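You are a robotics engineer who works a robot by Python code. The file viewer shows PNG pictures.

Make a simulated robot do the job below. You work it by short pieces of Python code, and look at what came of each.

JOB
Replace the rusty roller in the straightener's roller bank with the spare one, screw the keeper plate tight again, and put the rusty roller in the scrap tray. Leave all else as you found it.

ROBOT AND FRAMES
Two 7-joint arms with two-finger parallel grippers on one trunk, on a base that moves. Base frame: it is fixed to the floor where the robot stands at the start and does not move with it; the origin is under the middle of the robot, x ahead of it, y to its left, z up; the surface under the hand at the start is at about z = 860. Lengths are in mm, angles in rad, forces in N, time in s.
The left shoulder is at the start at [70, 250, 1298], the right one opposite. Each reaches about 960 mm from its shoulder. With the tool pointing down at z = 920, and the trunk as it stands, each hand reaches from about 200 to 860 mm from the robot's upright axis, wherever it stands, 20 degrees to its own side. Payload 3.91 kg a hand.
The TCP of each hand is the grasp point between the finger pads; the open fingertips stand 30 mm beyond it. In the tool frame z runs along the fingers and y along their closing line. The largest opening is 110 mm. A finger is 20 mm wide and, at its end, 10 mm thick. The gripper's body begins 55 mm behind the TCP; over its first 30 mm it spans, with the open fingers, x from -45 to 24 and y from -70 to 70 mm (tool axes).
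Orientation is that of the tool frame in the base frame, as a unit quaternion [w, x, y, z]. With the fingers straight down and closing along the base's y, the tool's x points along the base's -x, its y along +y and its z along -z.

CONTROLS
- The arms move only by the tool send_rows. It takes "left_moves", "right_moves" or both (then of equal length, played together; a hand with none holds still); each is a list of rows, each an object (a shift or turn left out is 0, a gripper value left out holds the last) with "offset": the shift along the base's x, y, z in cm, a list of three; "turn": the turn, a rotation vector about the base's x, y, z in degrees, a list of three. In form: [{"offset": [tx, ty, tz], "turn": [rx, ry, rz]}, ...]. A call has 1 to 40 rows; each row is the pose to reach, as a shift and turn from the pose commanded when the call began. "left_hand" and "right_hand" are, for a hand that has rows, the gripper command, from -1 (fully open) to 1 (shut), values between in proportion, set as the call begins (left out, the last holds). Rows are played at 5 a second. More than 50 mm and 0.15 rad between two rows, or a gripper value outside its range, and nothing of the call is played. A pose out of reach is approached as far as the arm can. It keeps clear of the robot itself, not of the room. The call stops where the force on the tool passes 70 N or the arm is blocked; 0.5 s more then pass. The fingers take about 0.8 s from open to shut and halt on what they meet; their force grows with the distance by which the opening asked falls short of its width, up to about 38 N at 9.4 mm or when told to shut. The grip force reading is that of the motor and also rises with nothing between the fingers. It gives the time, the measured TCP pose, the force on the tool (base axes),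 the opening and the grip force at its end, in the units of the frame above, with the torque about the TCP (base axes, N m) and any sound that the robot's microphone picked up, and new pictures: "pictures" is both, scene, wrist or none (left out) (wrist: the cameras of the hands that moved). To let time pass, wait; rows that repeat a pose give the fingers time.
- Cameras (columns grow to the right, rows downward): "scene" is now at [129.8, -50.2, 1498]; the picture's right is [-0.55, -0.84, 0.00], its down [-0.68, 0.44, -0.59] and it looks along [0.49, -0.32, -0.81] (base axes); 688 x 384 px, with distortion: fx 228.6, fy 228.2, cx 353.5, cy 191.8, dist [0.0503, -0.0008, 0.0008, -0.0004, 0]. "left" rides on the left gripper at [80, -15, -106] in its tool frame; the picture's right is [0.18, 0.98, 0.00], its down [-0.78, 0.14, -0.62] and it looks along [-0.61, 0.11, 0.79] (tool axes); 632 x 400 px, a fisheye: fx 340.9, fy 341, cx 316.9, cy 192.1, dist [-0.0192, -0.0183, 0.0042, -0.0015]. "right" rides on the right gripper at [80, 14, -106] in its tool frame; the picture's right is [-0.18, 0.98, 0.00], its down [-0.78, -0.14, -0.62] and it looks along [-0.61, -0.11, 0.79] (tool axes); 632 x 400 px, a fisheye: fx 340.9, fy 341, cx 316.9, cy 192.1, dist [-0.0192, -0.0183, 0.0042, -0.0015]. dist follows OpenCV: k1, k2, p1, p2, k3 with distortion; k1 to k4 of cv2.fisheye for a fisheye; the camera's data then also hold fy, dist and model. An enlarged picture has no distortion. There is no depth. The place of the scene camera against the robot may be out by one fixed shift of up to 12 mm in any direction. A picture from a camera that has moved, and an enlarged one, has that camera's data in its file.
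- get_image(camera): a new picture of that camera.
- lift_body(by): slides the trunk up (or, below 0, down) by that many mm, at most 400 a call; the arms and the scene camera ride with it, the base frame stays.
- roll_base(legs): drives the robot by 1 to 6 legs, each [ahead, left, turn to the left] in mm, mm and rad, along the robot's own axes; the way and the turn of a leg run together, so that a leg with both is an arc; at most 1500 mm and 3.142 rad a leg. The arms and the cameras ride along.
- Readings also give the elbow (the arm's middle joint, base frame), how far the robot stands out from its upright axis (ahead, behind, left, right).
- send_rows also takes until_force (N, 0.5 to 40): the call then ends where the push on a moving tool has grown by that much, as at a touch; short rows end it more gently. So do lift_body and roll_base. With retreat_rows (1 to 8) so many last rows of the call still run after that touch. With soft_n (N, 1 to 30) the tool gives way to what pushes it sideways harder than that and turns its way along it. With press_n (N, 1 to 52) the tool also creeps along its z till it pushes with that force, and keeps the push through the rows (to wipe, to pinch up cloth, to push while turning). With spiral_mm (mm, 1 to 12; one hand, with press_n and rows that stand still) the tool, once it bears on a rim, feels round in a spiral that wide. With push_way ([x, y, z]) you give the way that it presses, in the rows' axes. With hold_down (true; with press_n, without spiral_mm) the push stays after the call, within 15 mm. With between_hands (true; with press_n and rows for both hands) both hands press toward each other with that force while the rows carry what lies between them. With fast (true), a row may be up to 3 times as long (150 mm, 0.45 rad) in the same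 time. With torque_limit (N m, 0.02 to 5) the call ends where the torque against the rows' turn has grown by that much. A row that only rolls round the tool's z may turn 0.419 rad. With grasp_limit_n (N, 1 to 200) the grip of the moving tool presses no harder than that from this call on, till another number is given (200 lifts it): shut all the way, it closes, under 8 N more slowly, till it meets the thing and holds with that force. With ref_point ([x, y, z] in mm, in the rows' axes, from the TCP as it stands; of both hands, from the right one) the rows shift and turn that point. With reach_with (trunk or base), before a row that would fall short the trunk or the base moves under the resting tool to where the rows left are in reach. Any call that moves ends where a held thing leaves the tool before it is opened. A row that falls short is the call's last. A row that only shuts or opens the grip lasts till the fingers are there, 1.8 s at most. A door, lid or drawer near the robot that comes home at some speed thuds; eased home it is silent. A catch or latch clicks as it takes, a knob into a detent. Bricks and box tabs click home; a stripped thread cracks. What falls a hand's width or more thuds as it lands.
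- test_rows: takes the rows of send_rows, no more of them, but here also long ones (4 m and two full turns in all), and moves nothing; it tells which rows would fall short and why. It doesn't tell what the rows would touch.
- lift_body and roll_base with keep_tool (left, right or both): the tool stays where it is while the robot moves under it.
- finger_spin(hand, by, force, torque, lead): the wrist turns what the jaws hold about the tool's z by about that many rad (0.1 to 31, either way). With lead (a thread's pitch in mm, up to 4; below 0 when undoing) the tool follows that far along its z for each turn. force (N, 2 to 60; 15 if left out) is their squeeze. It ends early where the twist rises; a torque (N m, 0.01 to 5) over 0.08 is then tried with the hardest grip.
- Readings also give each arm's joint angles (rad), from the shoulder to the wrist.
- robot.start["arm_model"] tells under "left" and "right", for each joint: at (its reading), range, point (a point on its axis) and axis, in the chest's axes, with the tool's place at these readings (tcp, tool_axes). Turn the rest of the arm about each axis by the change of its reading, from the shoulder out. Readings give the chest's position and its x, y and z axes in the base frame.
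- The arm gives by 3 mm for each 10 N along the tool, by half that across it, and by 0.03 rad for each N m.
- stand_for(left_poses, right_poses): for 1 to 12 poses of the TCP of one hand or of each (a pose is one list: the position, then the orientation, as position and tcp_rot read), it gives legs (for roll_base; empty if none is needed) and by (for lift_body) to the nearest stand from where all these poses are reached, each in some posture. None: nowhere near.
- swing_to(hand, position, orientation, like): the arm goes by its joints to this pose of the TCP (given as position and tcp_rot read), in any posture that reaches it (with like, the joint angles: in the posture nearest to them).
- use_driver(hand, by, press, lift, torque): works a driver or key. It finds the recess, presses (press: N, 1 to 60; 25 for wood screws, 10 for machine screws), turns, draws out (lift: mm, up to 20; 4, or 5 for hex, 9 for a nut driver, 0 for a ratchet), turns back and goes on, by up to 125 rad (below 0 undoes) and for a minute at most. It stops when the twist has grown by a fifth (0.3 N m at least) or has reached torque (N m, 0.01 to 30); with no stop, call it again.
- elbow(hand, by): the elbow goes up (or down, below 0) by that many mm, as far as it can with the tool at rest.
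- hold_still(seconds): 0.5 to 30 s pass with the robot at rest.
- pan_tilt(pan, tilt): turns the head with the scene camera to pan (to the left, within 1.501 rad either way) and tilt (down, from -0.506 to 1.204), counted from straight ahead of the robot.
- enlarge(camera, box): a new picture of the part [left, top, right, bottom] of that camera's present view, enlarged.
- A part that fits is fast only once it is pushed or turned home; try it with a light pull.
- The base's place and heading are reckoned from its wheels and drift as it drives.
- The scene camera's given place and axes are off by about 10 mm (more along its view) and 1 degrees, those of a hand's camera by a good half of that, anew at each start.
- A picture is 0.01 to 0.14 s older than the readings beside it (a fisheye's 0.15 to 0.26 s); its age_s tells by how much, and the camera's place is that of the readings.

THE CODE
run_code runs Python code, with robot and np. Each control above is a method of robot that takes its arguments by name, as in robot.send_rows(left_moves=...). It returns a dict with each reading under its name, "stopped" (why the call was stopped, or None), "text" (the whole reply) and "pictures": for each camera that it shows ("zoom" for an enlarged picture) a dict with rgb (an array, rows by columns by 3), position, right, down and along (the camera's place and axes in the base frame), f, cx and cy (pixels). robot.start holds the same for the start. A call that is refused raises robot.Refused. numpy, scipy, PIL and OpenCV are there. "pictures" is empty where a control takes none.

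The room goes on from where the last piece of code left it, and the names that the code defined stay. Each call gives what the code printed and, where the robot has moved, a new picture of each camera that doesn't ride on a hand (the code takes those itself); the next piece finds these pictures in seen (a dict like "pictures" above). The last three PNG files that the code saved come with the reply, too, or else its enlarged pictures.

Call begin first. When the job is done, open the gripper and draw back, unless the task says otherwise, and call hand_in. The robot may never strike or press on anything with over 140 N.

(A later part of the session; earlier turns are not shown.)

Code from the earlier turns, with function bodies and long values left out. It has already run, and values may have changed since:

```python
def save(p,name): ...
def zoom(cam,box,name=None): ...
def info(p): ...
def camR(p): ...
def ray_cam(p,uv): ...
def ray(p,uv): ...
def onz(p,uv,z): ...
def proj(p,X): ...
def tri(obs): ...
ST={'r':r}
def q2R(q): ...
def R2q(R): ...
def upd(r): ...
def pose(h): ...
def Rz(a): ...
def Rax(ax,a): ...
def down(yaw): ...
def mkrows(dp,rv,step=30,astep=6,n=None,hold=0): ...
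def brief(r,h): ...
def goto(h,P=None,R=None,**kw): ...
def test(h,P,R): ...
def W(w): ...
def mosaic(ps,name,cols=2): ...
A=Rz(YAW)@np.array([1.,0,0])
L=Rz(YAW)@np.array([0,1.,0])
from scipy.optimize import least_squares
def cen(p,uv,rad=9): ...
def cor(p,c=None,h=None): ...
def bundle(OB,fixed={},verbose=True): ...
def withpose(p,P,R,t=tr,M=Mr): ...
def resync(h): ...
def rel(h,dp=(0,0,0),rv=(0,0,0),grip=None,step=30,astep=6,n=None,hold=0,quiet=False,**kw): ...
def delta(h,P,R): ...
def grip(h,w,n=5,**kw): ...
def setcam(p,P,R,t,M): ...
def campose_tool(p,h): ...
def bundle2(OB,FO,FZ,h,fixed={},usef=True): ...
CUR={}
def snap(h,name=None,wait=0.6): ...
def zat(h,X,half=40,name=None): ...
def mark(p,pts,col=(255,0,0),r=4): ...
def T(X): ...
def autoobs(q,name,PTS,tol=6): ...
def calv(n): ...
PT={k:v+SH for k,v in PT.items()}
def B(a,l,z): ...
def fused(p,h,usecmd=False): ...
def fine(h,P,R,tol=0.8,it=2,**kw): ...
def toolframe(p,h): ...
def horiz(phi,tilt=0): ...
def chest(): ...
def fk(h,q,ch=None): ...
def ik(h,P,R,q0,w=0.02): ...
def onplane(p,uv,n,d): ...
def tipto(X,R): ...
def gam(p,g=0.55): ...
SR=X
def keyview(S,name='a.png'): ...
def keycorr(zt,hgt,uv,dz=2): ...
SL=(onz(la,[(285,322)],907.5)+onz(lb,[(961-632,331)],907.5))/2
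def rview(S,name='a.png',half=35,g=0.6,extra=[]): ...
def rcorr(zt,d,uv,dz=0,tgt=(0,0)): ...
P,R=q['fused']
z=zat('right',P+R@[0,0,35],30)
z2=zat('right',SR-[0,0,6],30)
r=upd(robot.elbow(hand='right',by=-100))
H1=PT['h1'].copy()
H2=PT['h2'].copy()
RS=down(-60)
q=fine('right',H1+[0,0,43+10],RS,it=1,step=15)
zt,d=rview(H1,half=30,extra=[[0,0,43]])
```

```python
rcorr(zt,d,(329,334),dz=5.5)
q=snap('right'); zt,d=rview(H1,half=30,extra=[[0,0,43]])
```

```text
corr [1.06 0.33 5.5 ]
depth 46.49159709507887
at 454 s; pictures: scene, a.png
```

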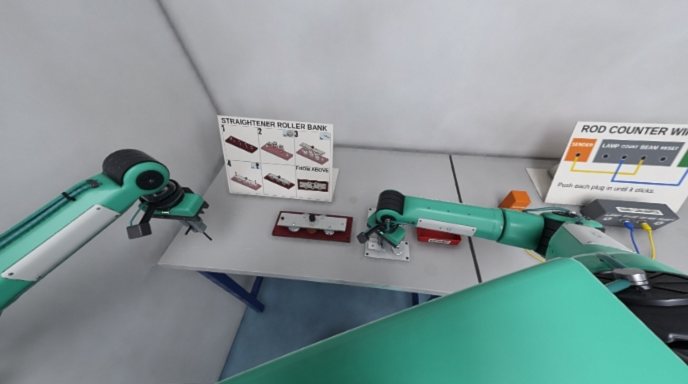

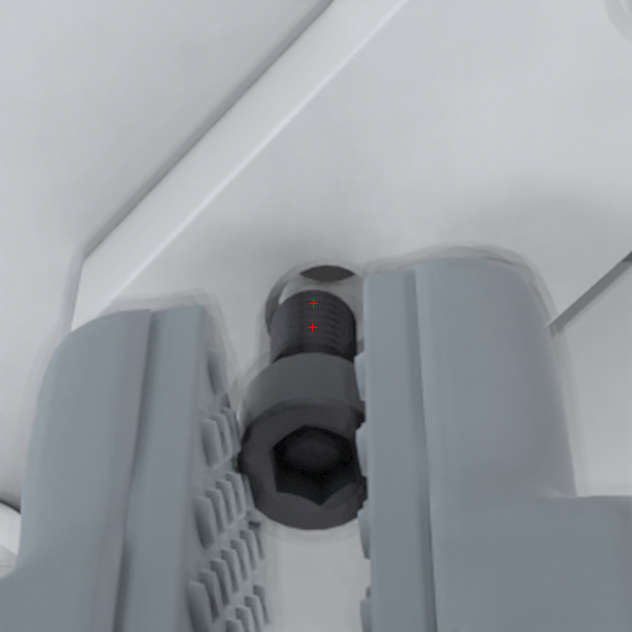

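```python
rcorr(zt,d,(319,306),dz=0)
r=rel('right',(0,0,-16),n=26,until_force=3)
q=snap('right'); print(T(q['fused'][0])); zt,d=rview(H1,half=30,extra=[[0,0,43]])
```

```text
corr [-0.31  0.39  0.  ]
right t 460.1 pos [ 378.6 -343.4  911. ] q [0.001, 0.5, 0.866, 0.0] F [0.3, 0.0, -0.7] M [0.01, 0.0, 0.01] w 8.3 g 23.8 stop stopped in row 24 (right hand): the force on the tool changed by as much as was asked; the commanded pose now lies on the row's line, as far along as the tool got
   > right joints allow a turn about the tool's z of: [4.712, -2.094]
   > stopped in row 24 (right hand): the force on the tool changed by as much as was asked; the commanded pose now lies on the row's line, as far along as the tool got
   read-cmd [-1.29  1.45  4.65] [-0.01 -0.04  0.01]
   (resynced)
[ 484.81 -163.49  910.18]
depth 34.10639352438386
at 461 s; pictures: scene, a.png
```

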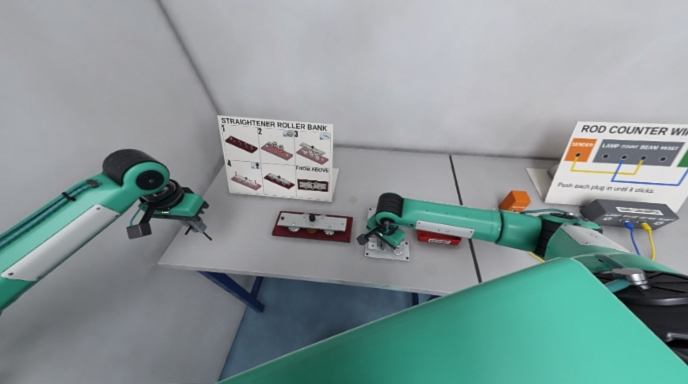

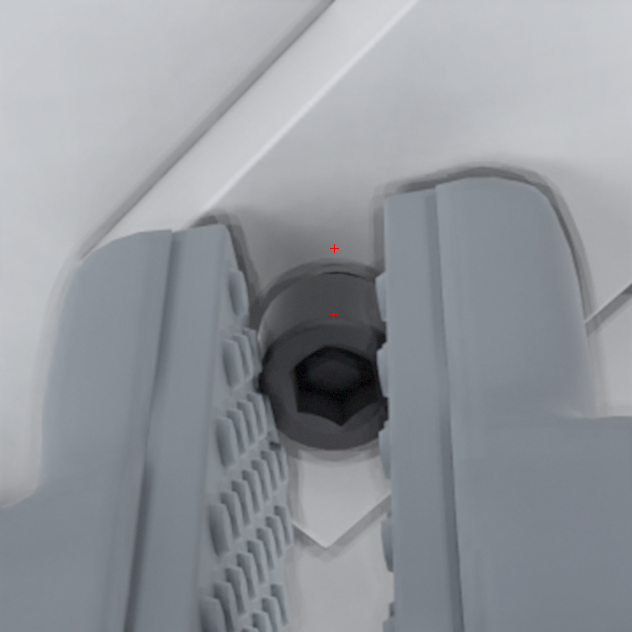

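```python
PARK1=pose('right')
r=grip('right',22,n=5,quiet=True)
r=rel('right',(0,0,25),step=8,quiet=True)
q=snap('right'); z=zat('right',H1+[0,0,5],35)
goto('right',H1+[0,0,130],RS,quiet=True)
RS2=down(-45)
print(test('right',SL+[0,0,100],RS2))
goto('right',SL+[0,0,100],RS2,quiet=True); print(ST['r']['right_joint angles'],ST['r']['right_elbow'])
q=fine('right',SL+[0,0,35],RS2,it=1,step=15)
zt,d=rview(SL+[0,0,-0.2],'b.png')
save({'rgb':gam(z)},'a.png')
```

```text
every row is in reach
[1.03, -0.016, -1.19, 1.121, -2.225, 1.642, -1.349] [363.0, -343.7, 1185.0]
right at [544.46 193.73 943.15] err [ 0.39  0.17 -0.65] [ 0.24 -0.02  0.06]
depth 35.851931754819134
at 471 s; pictures: scene, b.png, a.png
```

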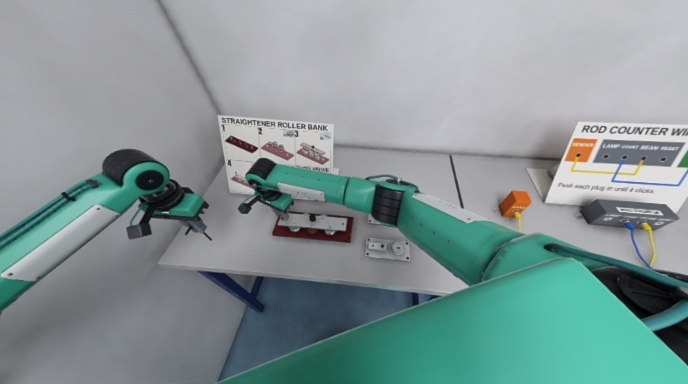

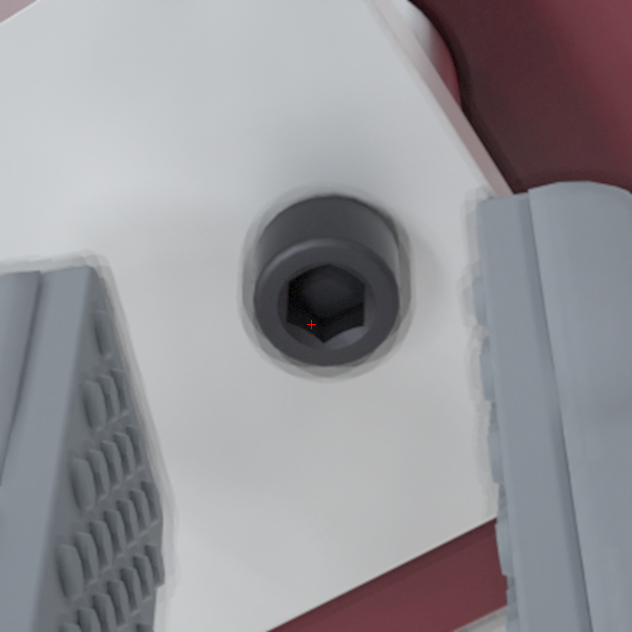

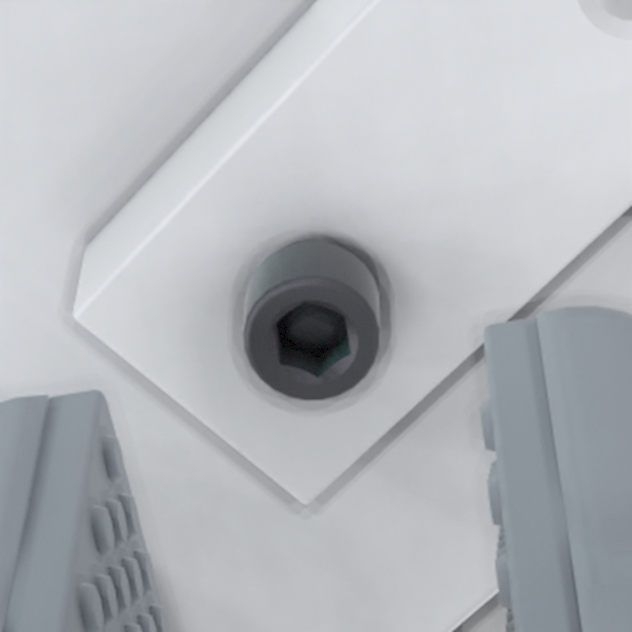

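```python
rcorr(zt,d,(326,302),dz=5)
r=rel('right',(0,0,-11),n=22,until_force=2.5)
q=snap('right'); print(T(q['fused'][0]))
zt,d=rview(SL+[0,0,-0.2])
```

```text
corr [1.41 1.24 5.  ]
right t 475.8 pos [577.1 -37.4 931.3] q [0.001, 0.383, 0.924, -0.002] F [-0.2, 0.0, 0.0] M [0.01, -0.01, 0.01] w 22.5 g 0.0 stop stopped in row 17 (right hand): the force on the tool changed by as much as was asked; the commanded pose now lies on the row's line, as far along as the tool got
   > right joints allow a turn about the tool's z of: [4.538, -1.571]
   > stopped in row 17 (right hand): the force on the tool changed by as much as was asked; the commanded pose now lies on the row's line, as far along as the tool got
   read-cmd [0.67 0.19 4.16] [-0.02 -0.04  0.03]
   (resynced)
[544.4  196.51 931.1 ]
depth 23.802618942201093
at 476 s; pictures: scene, a.png
```

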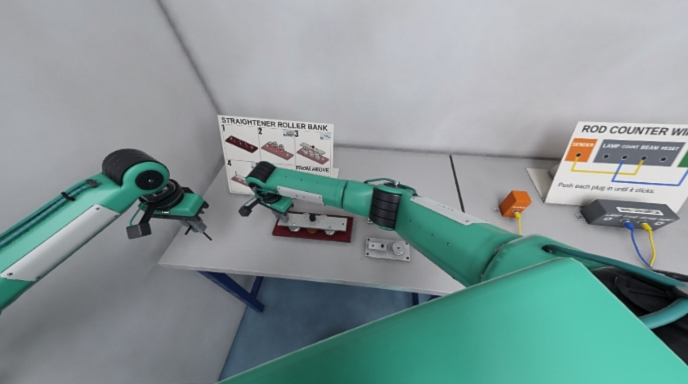

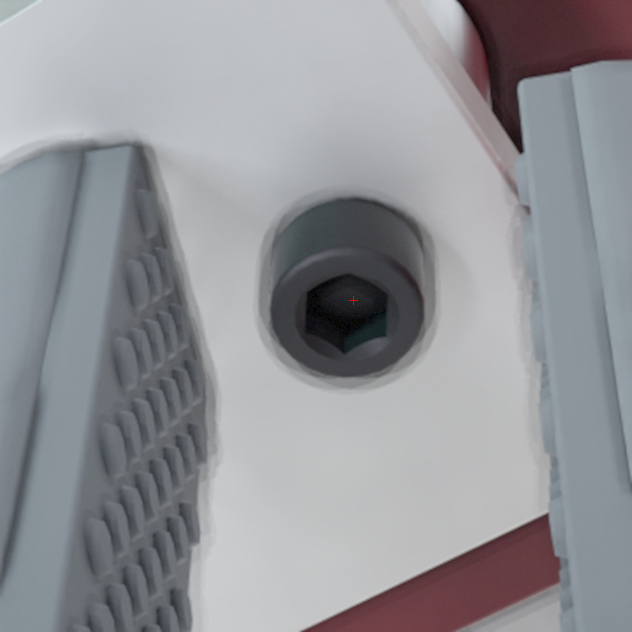

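```python
rcorr(zt,23.8,(347,313),dz=-1.0)
q=snap('right'); print(T(q['fused'][0])); zt,d=rview(SL+[0,0,-0.2],'b.png')
r=upd(robot.finger_spin(hand='right',by=-18,force=15,lead=-1.0)); brief(r,'right'); resync('right'); print(r['right_joint angles'])
q=snap('right'); print(T(q['fused'][0]))
zt,d=rview(SL+[0,0,2.7])
```

```text
corr [-0.87 -0.55 -1.  ]
[545.19 195.18 931.5 ]
depth 24.19950776590599
right t 541.4 pos [577.9 -39.4 933.9] q [-0.009, -0.225, 0.974, -0.001] F [-0.3, -0.4, -0.1] M [-0.01, 0.03, 0.02] w 16.5 g 0.1 stop None
   > fingers rolled: -16.93
   > strokes: 6
[1.243, -0.033, -1.77, 0.979, -1.742, 1.25, -2.519]
[545.38 195.06 933.99]
depth 23.785768978321585
at 542 s; pictures: scene, b.png, a.png
```

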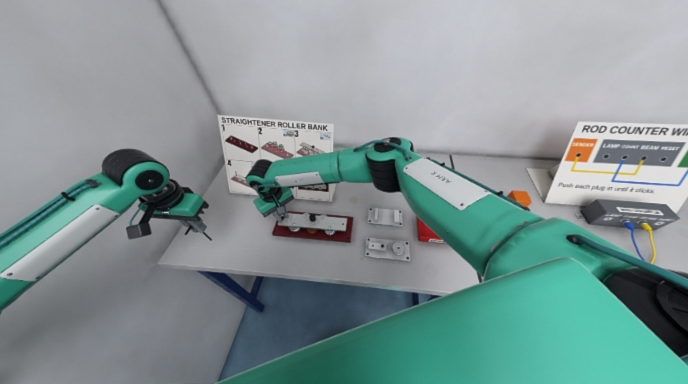

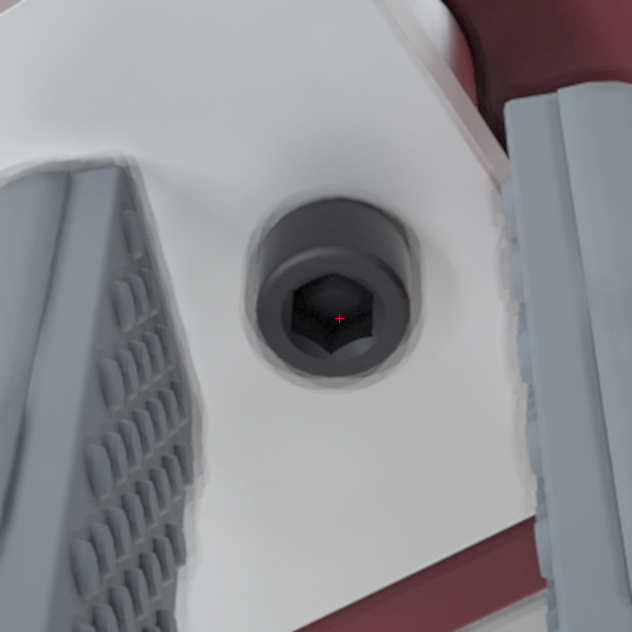

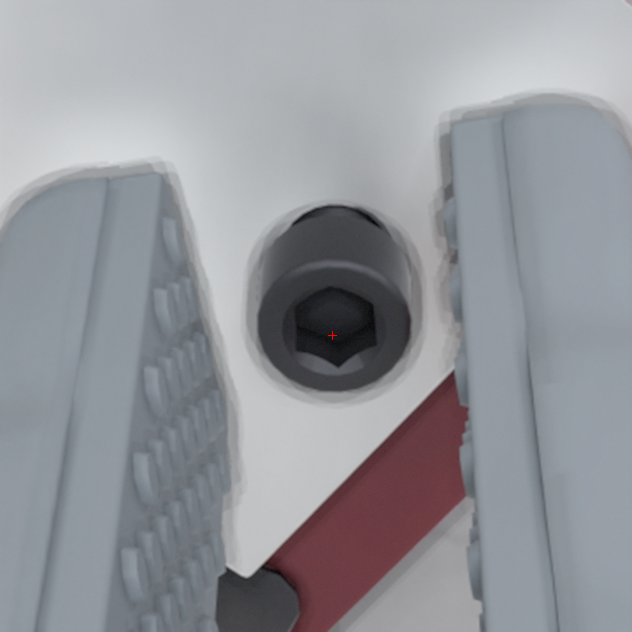

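```python
r=upd(robot.finger_spin(hand='right',by=-25,force=15,lead=-1.0)); brief(r,'right'); resync('right'); print(r['right_joint angles'])
q=snap('right'); print(T(q['fused'][0]))
zt,d=rview(SL+[0,0,6.5])
```

```text
right t 592.1 pos [577.  -37.2 942.5] q [-0.012, -0.229, 0.973, -0.007] F [-0.2, -0.4, -0.2] M [0.0, -0.04, 0.05] w 8.8 g 23.8 stop it has come off its thread and is still held
   > fingers rolled: -12.566
   > strokes: 5
   > stopped: it has come off its thread and is still held
[1.281, -0.042, -1.82, 0.986, -1.689, 1.241, -2.519]
[544.4  195.99 942.02]
depth 28.02276458168535
at 593 s; pictures: scene, a.png
```

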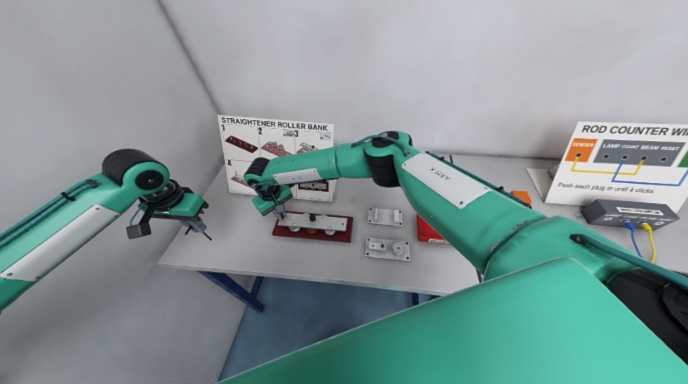

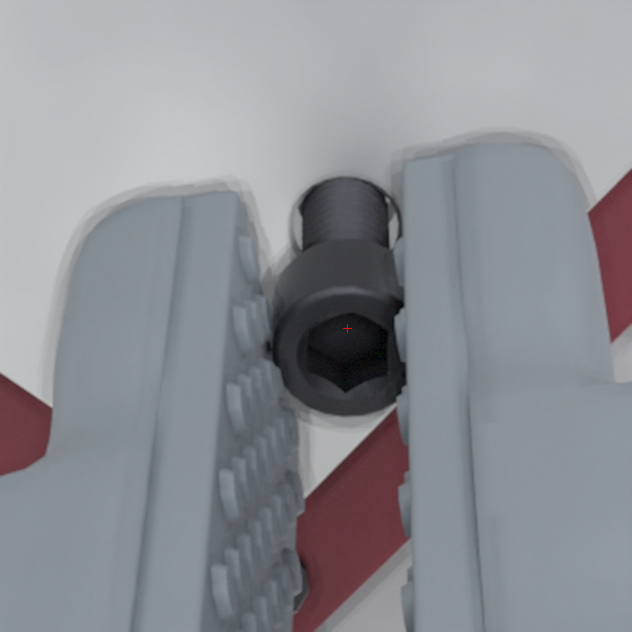

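```python
r=rel('right',(0,0,14),step=2,quiet=True)
r=rel('right',(0,0,50),step=12,quiet=True)
goto('right',B(500,0,1010),down(-60),quiet=True)
r=upd(robot.elbow(hand='right',by=-100)); print(r['right_elbow'],r['right_joint angles'])
RS3=down(-113.5)
goto('right',H2+[0,0,110],RS3,quiet=True)
q=fine('right',H2+[0,0,43+9],RS3,it=1,step=15); print(ST['r']['right_gripper_width'])
zt,d=rview(H2,half=30,extra=[[0,0,43],[0,0,25]])
```

```text
[327.1, -549.4, 1205.6] [1.042, 0.511, -1.401, 1.815, -2.046, 1.585, -0.833]
right at [ 485.86 -133.93  928.8 ] err [-0.99  1.06 -0.87] [ 0.16 -0.2  -0.07]
8.8
depth 52.86978656504948
at 606 s; pictures: scene, a.png
```

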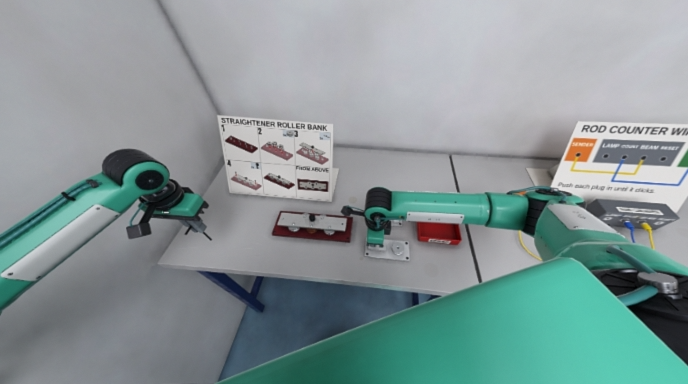

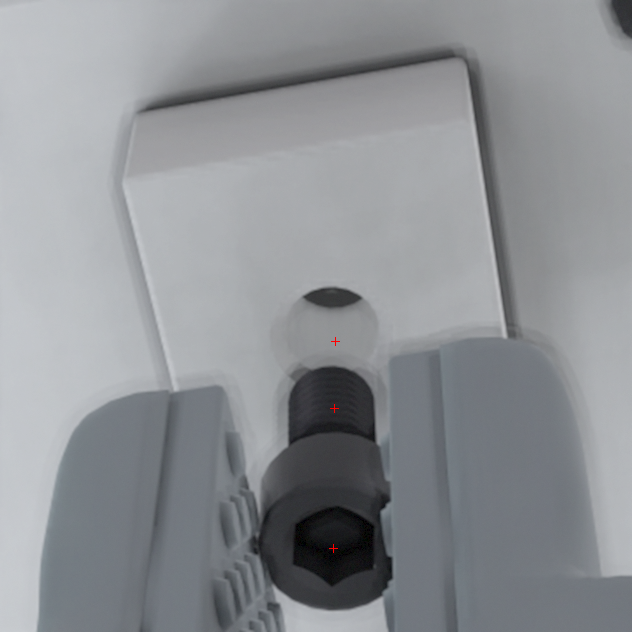

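```python
rcorr(zt,d,(325,328),dz=6.5,tgt=(0.3,-0.15))
q=snap('right'); zt,d=rview(H2,half=30,extra=[[0.3,-0.15,43]])
```

```text
corr [ 0.82 -0.34  6.5 ]
depth 46.25915849227158
at 608 s; pictures: scene, a.png
```

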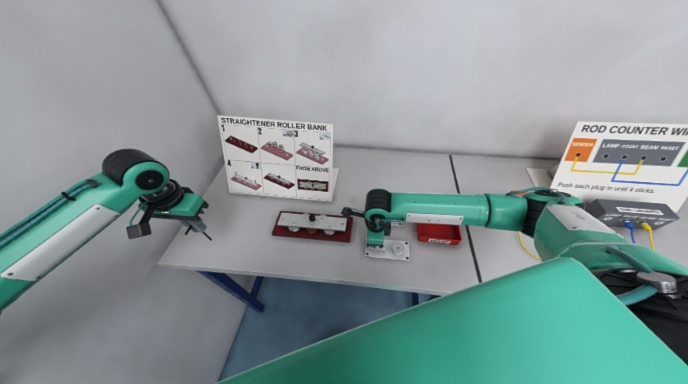

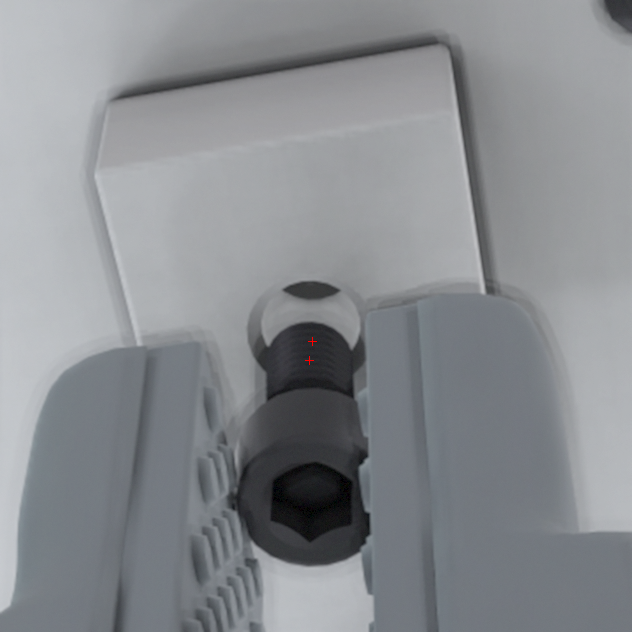

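```python
rcorr(zt,d,(311,328),dz=0,tgt=(0.3,-0.15))
r=rel('right',(0,0,-16),n=26,until_force=3)
q=snap('right'); print(T(q['fused'][0])); zt,d=rview(H2,half=30,extra=[[0,0,43]])
```

```text
corr [0.69 0.25 0.  ]
right t 613.5 pos [ 391.8 -313.4  911.8] q [-0.001, 0.836, 0.549, -0.003] F [-0.3, -1.0, -0.1] M [-0.01, 0.0, 0.01] w 8.8 g 24.0 stop stopped in row 21 (right hand): the force on the tool changed by as much as was asked; the commanded pose now lies on the row's line, as far along as the tool got
   > right joints allow a turn about the tool's z of: [3.665, -3.142]
   > stopped in row 21 (right hand): the force on the tool changed by as much as was asked; the commanded pose now lies on the row's line, as far along as the tool got
   read-cmd [-0.86  1.75  5.5 ] [0.06 0.15 0.02]
   (resynced)
[ 484.85 -131.25  911.  ]
depth 35.06446442059371
at 614 s; pictures: scene, a.png
```

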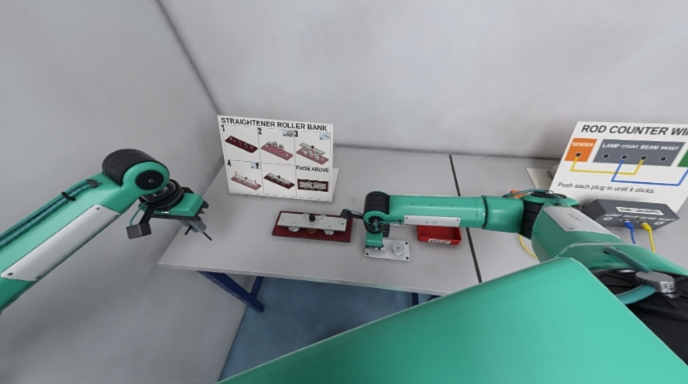

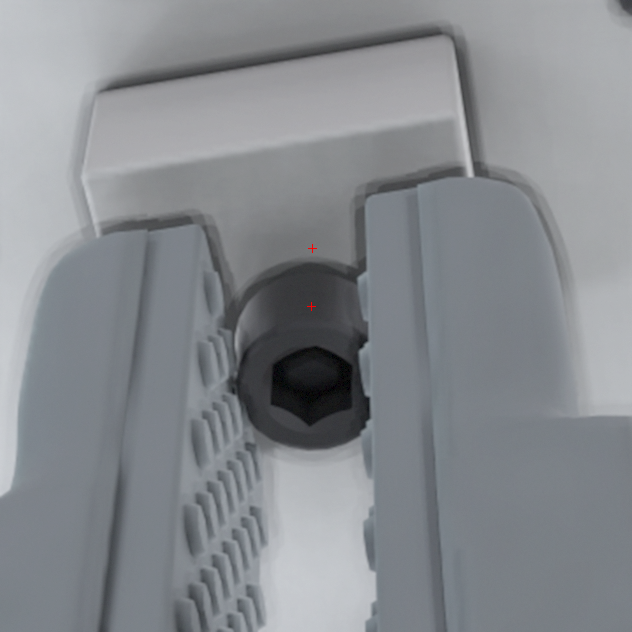

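```python
PARK2=pose('right')
r=grip('right',22,n=5,quiet=True)
r=rel('right',(0,0,25),step=8,quiet=True)
q=snap('right'); z=zat('right',(H1+H2)/2+[0,0,5],50)
goto('right',H2+[0,0,130],down(-70),quiet=True)
R_=down(-23.5)
KN=(SR+SL)/2+0.5*L; KN[2]=921
q=fine('right',KN+[0,0,80]-40*A-40*L,R_,it=0,grip=W(50)); ka=zat('right',KN,40)
q=fine('right',KN+[0,0,45],R_,it=1); kb=zat('right',KN,60)
mosaic([gam(z),mark({**ka,'rgb':gam(ka)},[KN]),mark({**kb,'rgb':gam(kb)},[KN])],'a.png')
PLATE0=CUR['right']; save(PLATE0,'b.png')
```

```text
right at [504.58  46.2  999.77] err [0.05 0.75 1.23] [-0.22  0.1   0.26]
right at [543.82  86.53 965.75] err [0.82 0.41 0.25] [-0.14 -0.06  0.24]
at 625 s; pictures: scene, a.png, b.png
```

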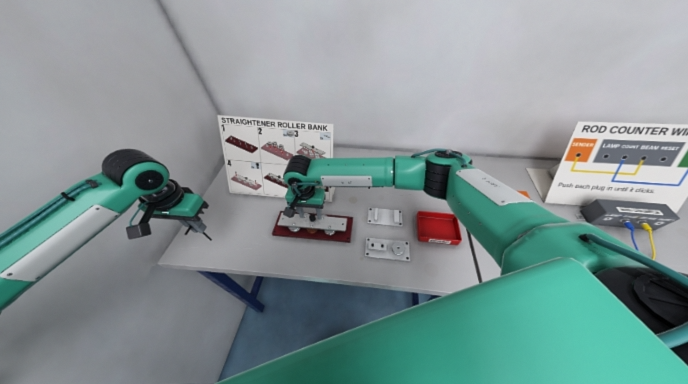

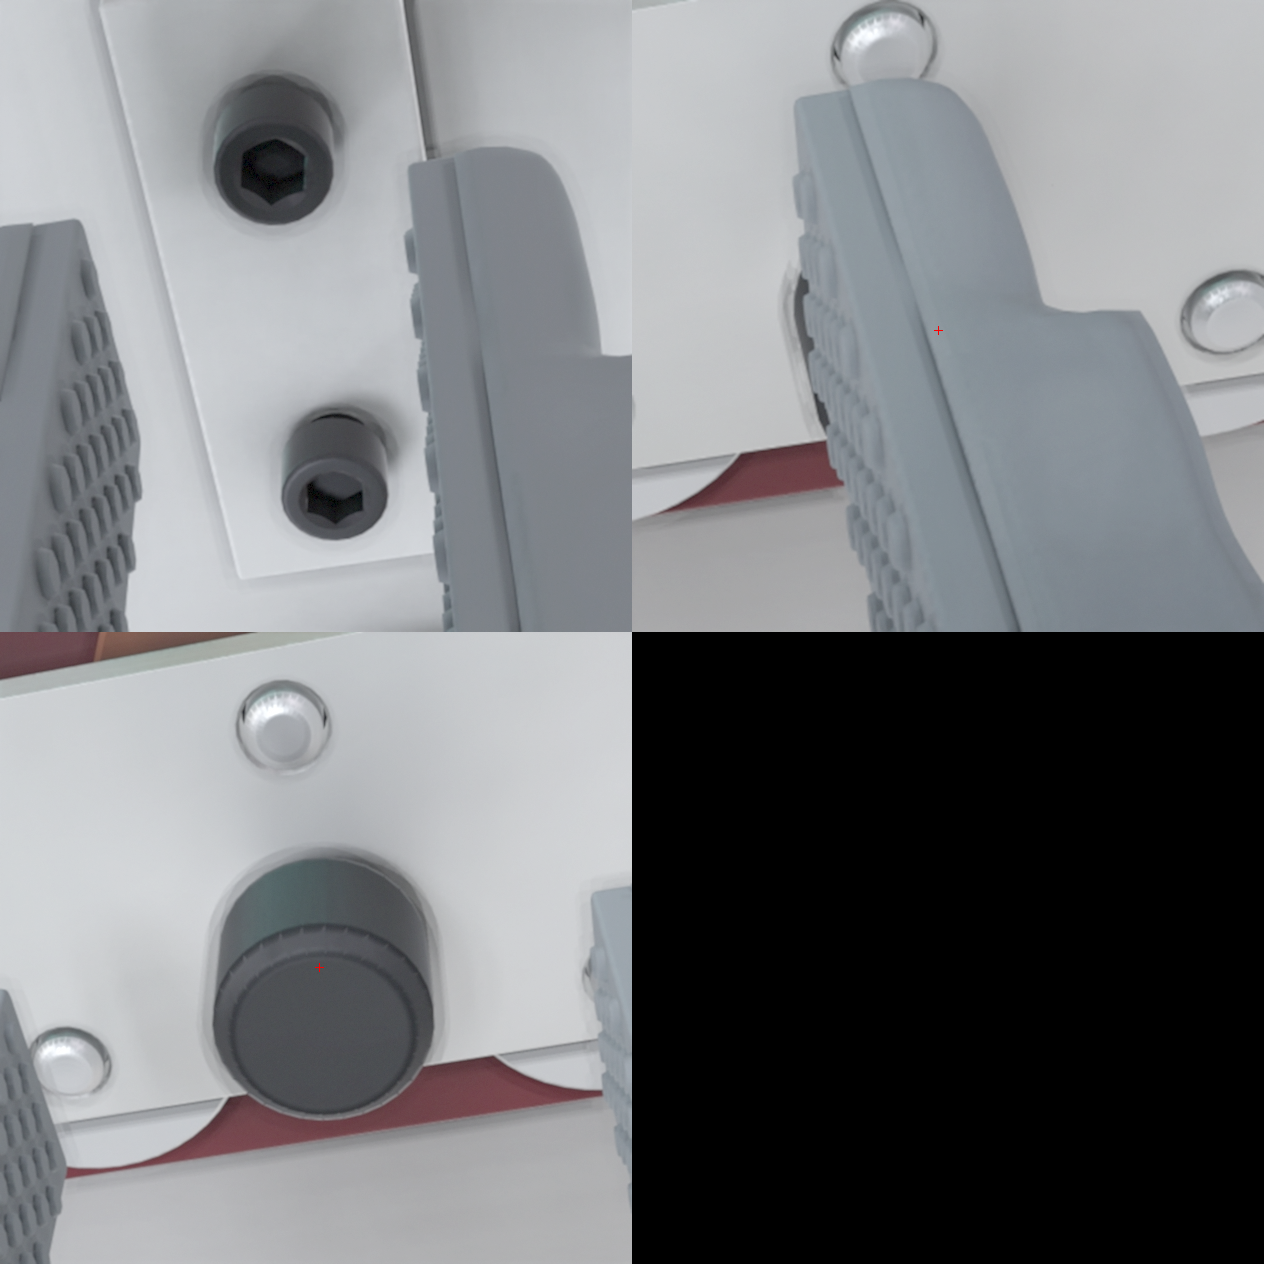

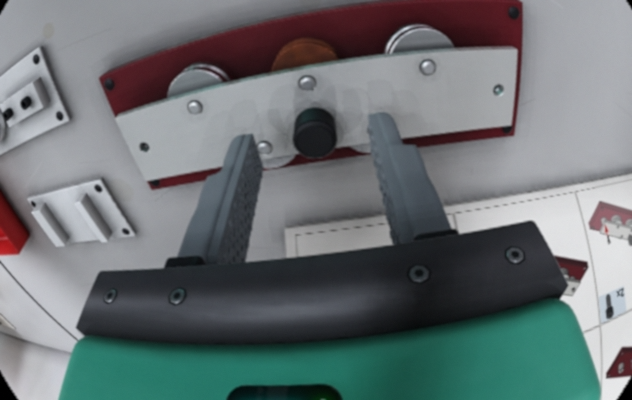

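```python
ZP=901.0
for zz in(917,919,921,923):
    print(zz,T(onz(kb,[(324,400)],zz)),np.linalg.norm(np.diff(onz(kb,[(213,390),(435,380)],zz-2),axis=0)))
print('base near edge',T(onz(kb,[(325,226)],ZP)))
print('p2 hole',T(onz(kb,[(284,92)],ZP)),np.linalg.norm(np.diff(onz(kb,[(237,96),(331,88)],ZP),axis=0)))
print('p2 tip',[T(onz(kb,[(285,105)],zz)) for zz in (901,902,903)])
print('holes',T(onz(PLATE0,[(144,147),(498,90),(195,106),(307,82),(428,66),(264,148)],ZP)))
```

```text
917 [554.16  85.69 917.  ] 22.92377547240435
919 [553.   85.9 919. ] 22.622601610634423
921 [551.84  86.12 921.  ] 22.321427748864487
923 [550.68  86.33 923.  ] 22.020253887094473
base near edge [542.75  87.94 901.  ]
p2 hole [527.92  86.51 901.  ] 9.454188586849675
p2 tip [array([529.24,  86.35, 901.  ]), array([528.86,  86.44, 902.  ]), array([528.49,  86.53, 903.  ])]
holes [[544.58 -20.99 901.  ]
 [545.03 193.15 901.  ]
 [527.29  23.04 901.  ]
 [527.38  86.25 901.  ]
 [527.47 150.03 901.  ]
 [562.1   54.14 901.  ]]
at 625 s; pictures: none, as the robot has not moved
```

```python
KN=B(553.7,86.9,918)
q=fine('right',B(553.7,86.9,934),R_,it=1,grip=W(36),step=10)
zt,d=rview(KN,half=60)
```

```text
right at [553.59  87.4  933.69] err [ 0.11 -0.5   0.31] [ 0.19 -0.04 -0.13]
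depth 15.694946323417298
at 629 s; pictures: scene, a.png
```

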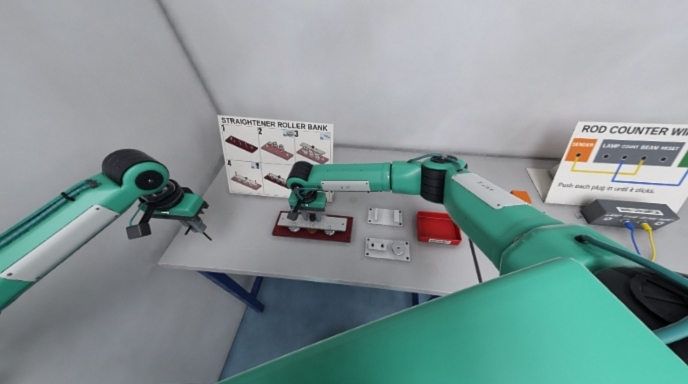

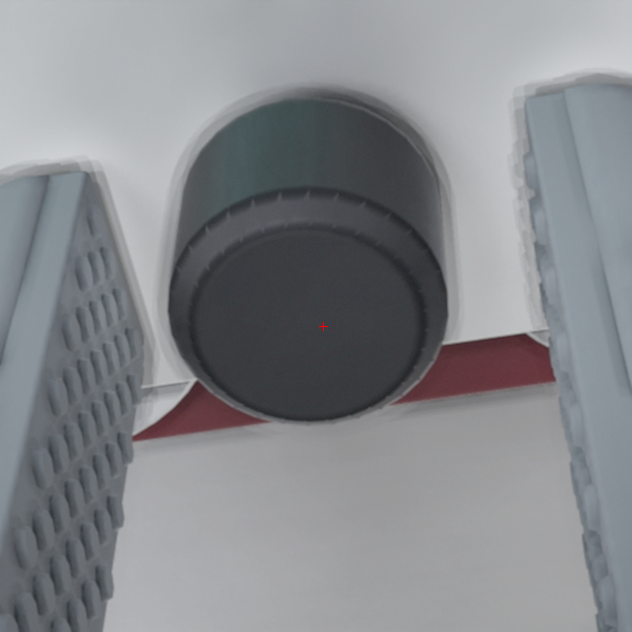

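```python
rcorr(zt,d,(308,322),dz=0.5)
r=grip('right',0,n=7,grasp_limit_n=200)
q=snap('right'); PLATE1=q; PLATEPOSE=q['fused']; print(T(PLATEPOSE[0]))
r=rel('right',(0,0,10),n=14,until_force=15)
q=snap('right'); print(ST['r']['right_ft_force'],ST['r']['right_moment'])
mosaic([PLATE1,q],'a.png')
```

```text
corr [ 0.6  -1.09  0.5 ]
right t 631.2 pos [ 541.5 -140.8  935.5] q [0.0, 0.203, 0.979, 0.001] F [1.4, 2.8, -0.2] M [0.09, 0.02, -0.01] w 20.5 g 37.6 stop None
   > right joints allow a turn about the tool's z of: [5.061, -1.396]
   read-cmd [-0.04  0.56  2.3 ] [ 0.3  -0.06 -0.06]
[552.7   87.02 935.39]
right t 635.1 pos [ 541.7 -141.8  945.2] q [0.001, 0.203, 0.979, 0.0] F [0.7, 0.0, -2.4] M [0.02, -0.02, 0.03] w 20.5 g 38.0 stop None
   > right joints allow a turn about the tool's z of: [5.061, -1.396]
   read-cmd [ 0.16 -0.44  2.  ] [ 0.17 -0.15 -0.06]
[-0.8, 0.0, -2.3] [-0.02, -0.02, 0.01]
at 636 s; pictures: scene, a.png
```

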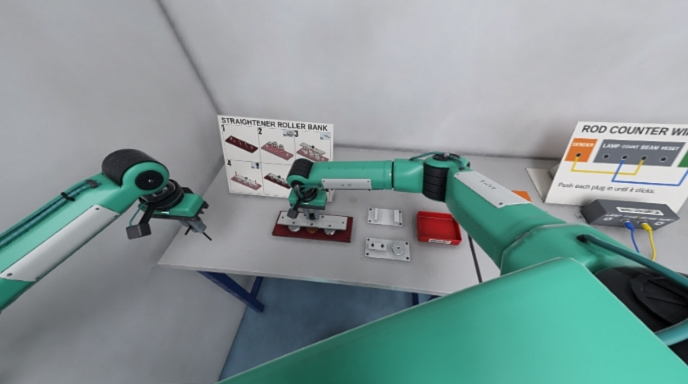

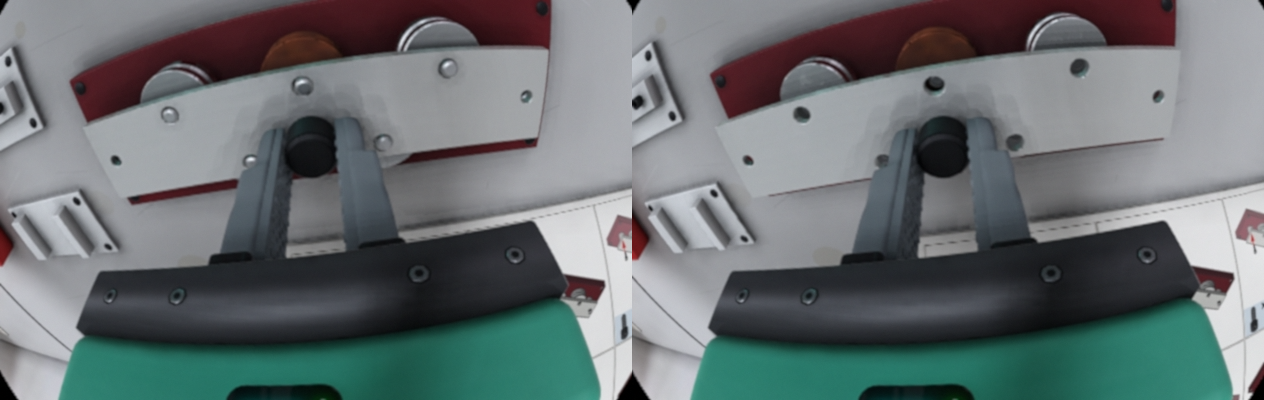

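```python
PLATE2=q
r=rel('right',(0,0,25),step=8,quiet=True)
r=rel('right',-122*A,step=15,quiet=True)
r=rel('right',(0,0,-60),step=12,quiet=True)
q=snap('right'); print(T(q['fused'][0]))
r=rel('right',(0,0,-20),n=25,until_force=4)
r=upd(robot.hold_still(seconds=1)); print(r['right_ft_force'])
q2=snap('right'); print(T(q2['fused'][0]))
mosaic([q,q2],'a.png')
```

```text
[430.84  84.5  909.41]
right t 644.6 pos [428.2 -92.1 899.4] q [0.001, 0.203, 0.979, 0.001] F [-0.2, -1.2, -0.4] M [0.14, -0.08, -0.06] w 20.5 g 38.3 stop stopped in row 15 (right hand): the force on the tool changed by as much as was asked; the commanded pose now lies on the row's line, as far along as the tool got
   > right joints allow a turn about the tool's z of: [4.887, -1.745]
   > stopped in row 15 (right hand): the force on the tool changed by as much as was asked; the commanded pose now lies on the row's line, as far along as the tool got
   read-cmd [-1.46  0.61 11.2 ] [ 0.28 -0.17 -0.06]
   (resynced)
[0.4, 0.0, -0.3]
[431.82  85.43 899.89]
at 646 s; pictures: scene, a.png
```

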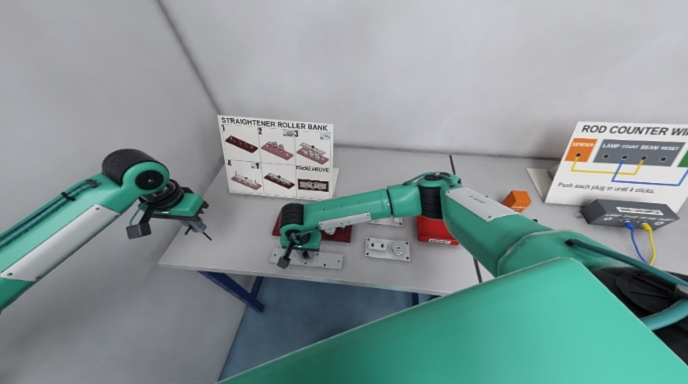

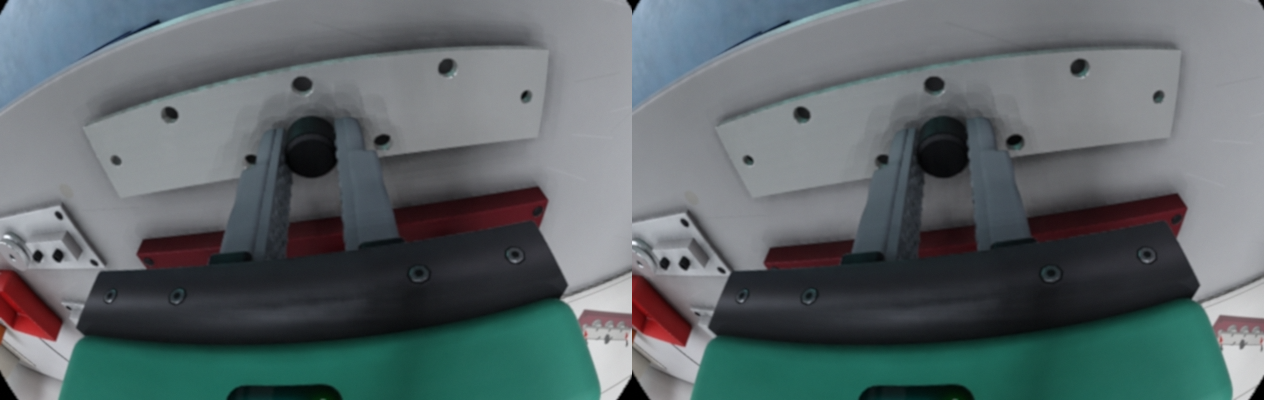

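```python
PLATEDOWN=q2['fused']
r=grip('right',40,n=5,quiet=True)
r=rel('right',(0,0,30),step=10,quiet=True)
r=rel('right',(0,0,60),step=20,quiet=True)
RU=B(527.7,86.6,892)
q=fine('right',B(490,86,985),R_,it=0,grip=W(70)); ra=zat('right',RU+10*A,75); qa=q
q=fine('right',B(555,86,975),R_,it=0); rb=zat('right',RU+10*A,85)
mosaic([ra,rb,qa,q],'a.png')
```

```text
right at [492.63  84.98 986.79] err [-2.63  1.02 -1.79] [-0.02 -0.14 -0.12]
right at [553.57  85.74 972.99] err [1.43 0.26 2.01] [ 0.   -0.2  -0.08]
at 653 s; pictures: scene, a.png
```

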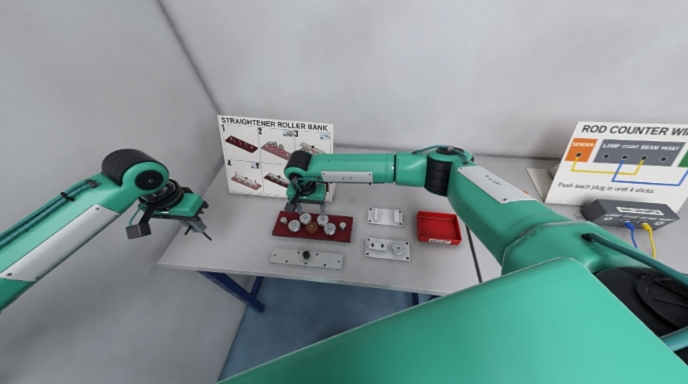

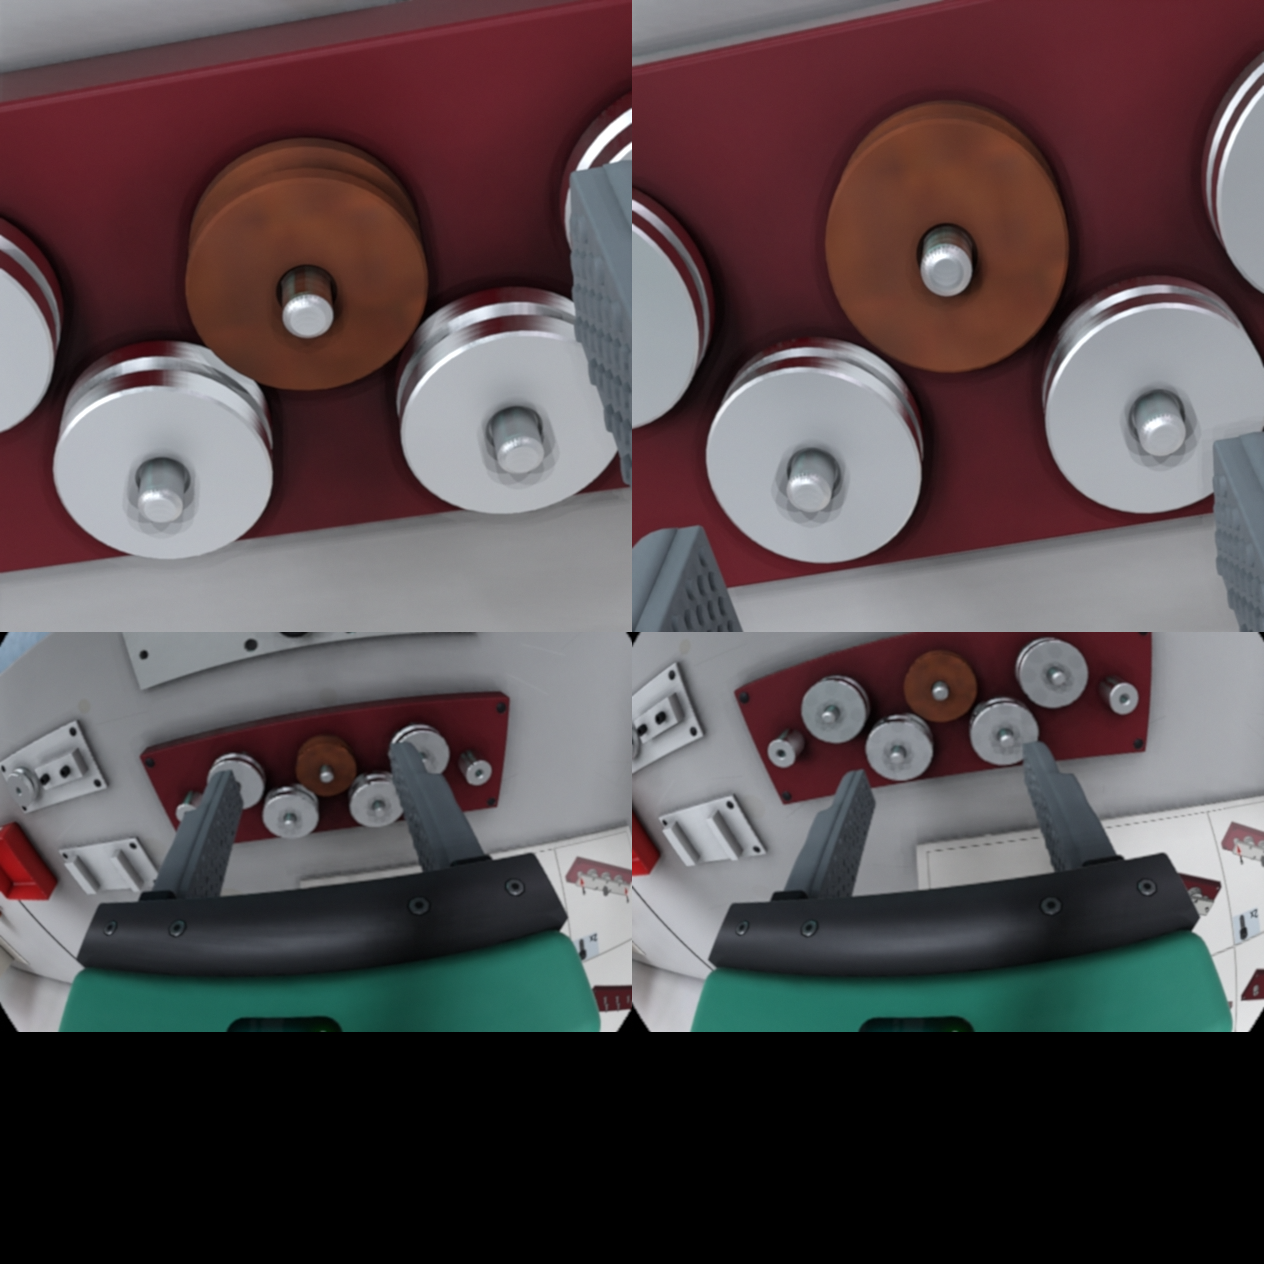

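```python
def circfit(obs,x0):
    def f(x):
        out=[]
        for p,uv in obs:
            X=onz(p,uv,x[2]).reshape(-1,3); out.append(np.linalg.norm(X[:,:2]-x[:2],axis=1)-x[3])
        return np.concatenate(out)
    s=least_squares(f,x0); return s.x,s.fun.std()
x,e=circfit([(ra,[(186,287),(307,176),(428,280),(310,390),(215,350),(395,350),(222,210)]),(rb,[(826-632,245),(947-632,117),(1068-632,245),(947-632,373),(860-632,335),(1035-632,332)])],np.r_[RU,20]); print(T(x[:3]),x[3],e)
for a,b in [((308,316),(947-632,269)),((161,502),(811-632,488)),((520,455),(1163-632,432))]:
    X,res=tri([(ra,a),(rb,b)]); print('pin tip',T(X),res)
print('posts',T(onz(q,[(783-632,754-632),(1123-632,698-632)],897)))
```

```text
[527.87  87.24 893.85] 19.799347451610934 0.2272419449428048
pin tip [527.36  87.44 903.38] [0.25 0.25]
pin tip [560.29  56.22 903.42] [0.44 0.44]
pin tip [559.39 118.72 905.58] [0.15 0.15]
posts [[544.31 -16.94 897.  ]
 [543.14 192.26 897.  ]]
at 653 s; pictures: none, as the robot has not moved
```

```python
RU=B(527.7,87.1,893.8); PIN=B(527.7,87.1,903.4)
q=fine('right',RU+[0,0,36],R_,it=1,grip=W(49),step=12)
zt,d=rview(PIN,half=85,g=0.8)
```

```text
right at [527.08  87.35 930.23] err [ 0.62 -0.25 -0.43] [-0.02  0.34  0.42]
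depth 26.826129643492663
at 656 s; pictures: scene, a.png
```

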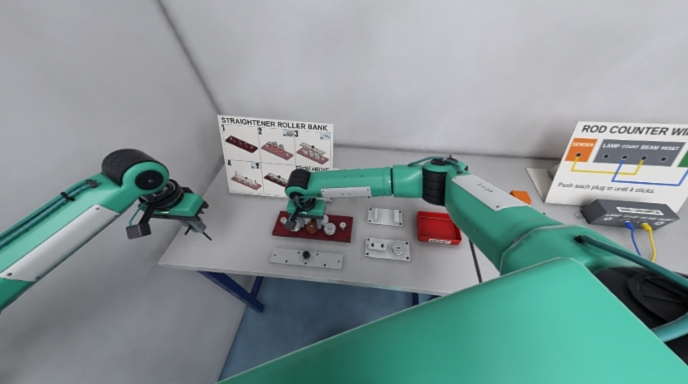

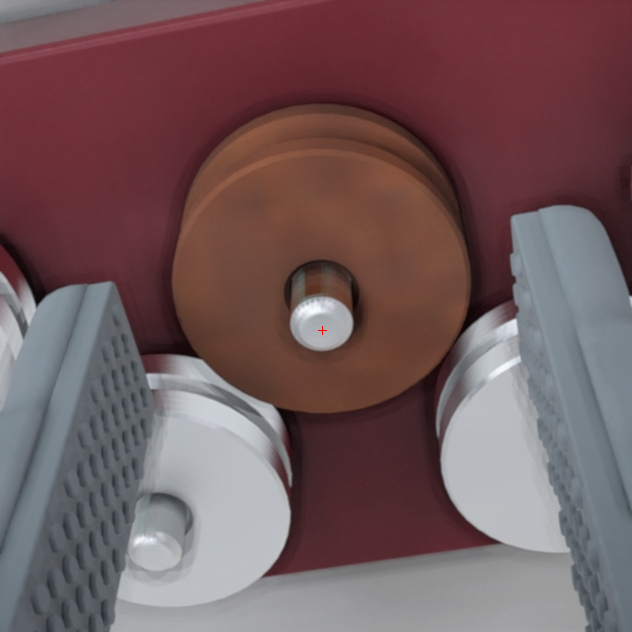

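```python
r=rel('right',(0,0,-20.5),n=14,until_force=4)
q=snap('right'); print(T(q['fused'][0])); zt,d=rview(PIN,'b.png',half=85,g=0.8)
if not r['stopped']:
    r=grip('right',0,n=7,grasp_limit_n=25)
    q=snap('right'); RUPOSE=q['fused']; print(T(RUPOSE[0])); RUZ=zat('right',RU,85,'a.png')
```

```text
right t 659.5 pos [ 516.2 -131.7  910.5] q [0.003, 0.207, 0.978, 0.001] F [0.7, 0.3, -0.9] M [-0.02, 0.01, -0.01] w 48.7 g 0.0 stop None
   > right joints allow a turn about the tool's z of: [5.061, -1.396]
   read-cmd [-1.99 -1.63  0.77] [ 0.02 -0.02  0.02]
[525.97  85.33 910.8 ]
depth 7.396222076900244
right t 662.5 pos [ 515.1 -130.7  911.2] q [0.003, 0.207, 0.978, 0.001] F [1.1, 2.8, 0.7] M [0.04, -0.03, 0.0] w 39.1 g 21.9 stop None
   > right joints allow a turn about the tool's z of: [5.061, -1.396]
   read-cmd [-3.09 -0.63  1.47] [ 0.02 -0.02  0.02]
[525.28  85.89 911.49]
at 663 s; pictures: scene, b.png, a.png
```

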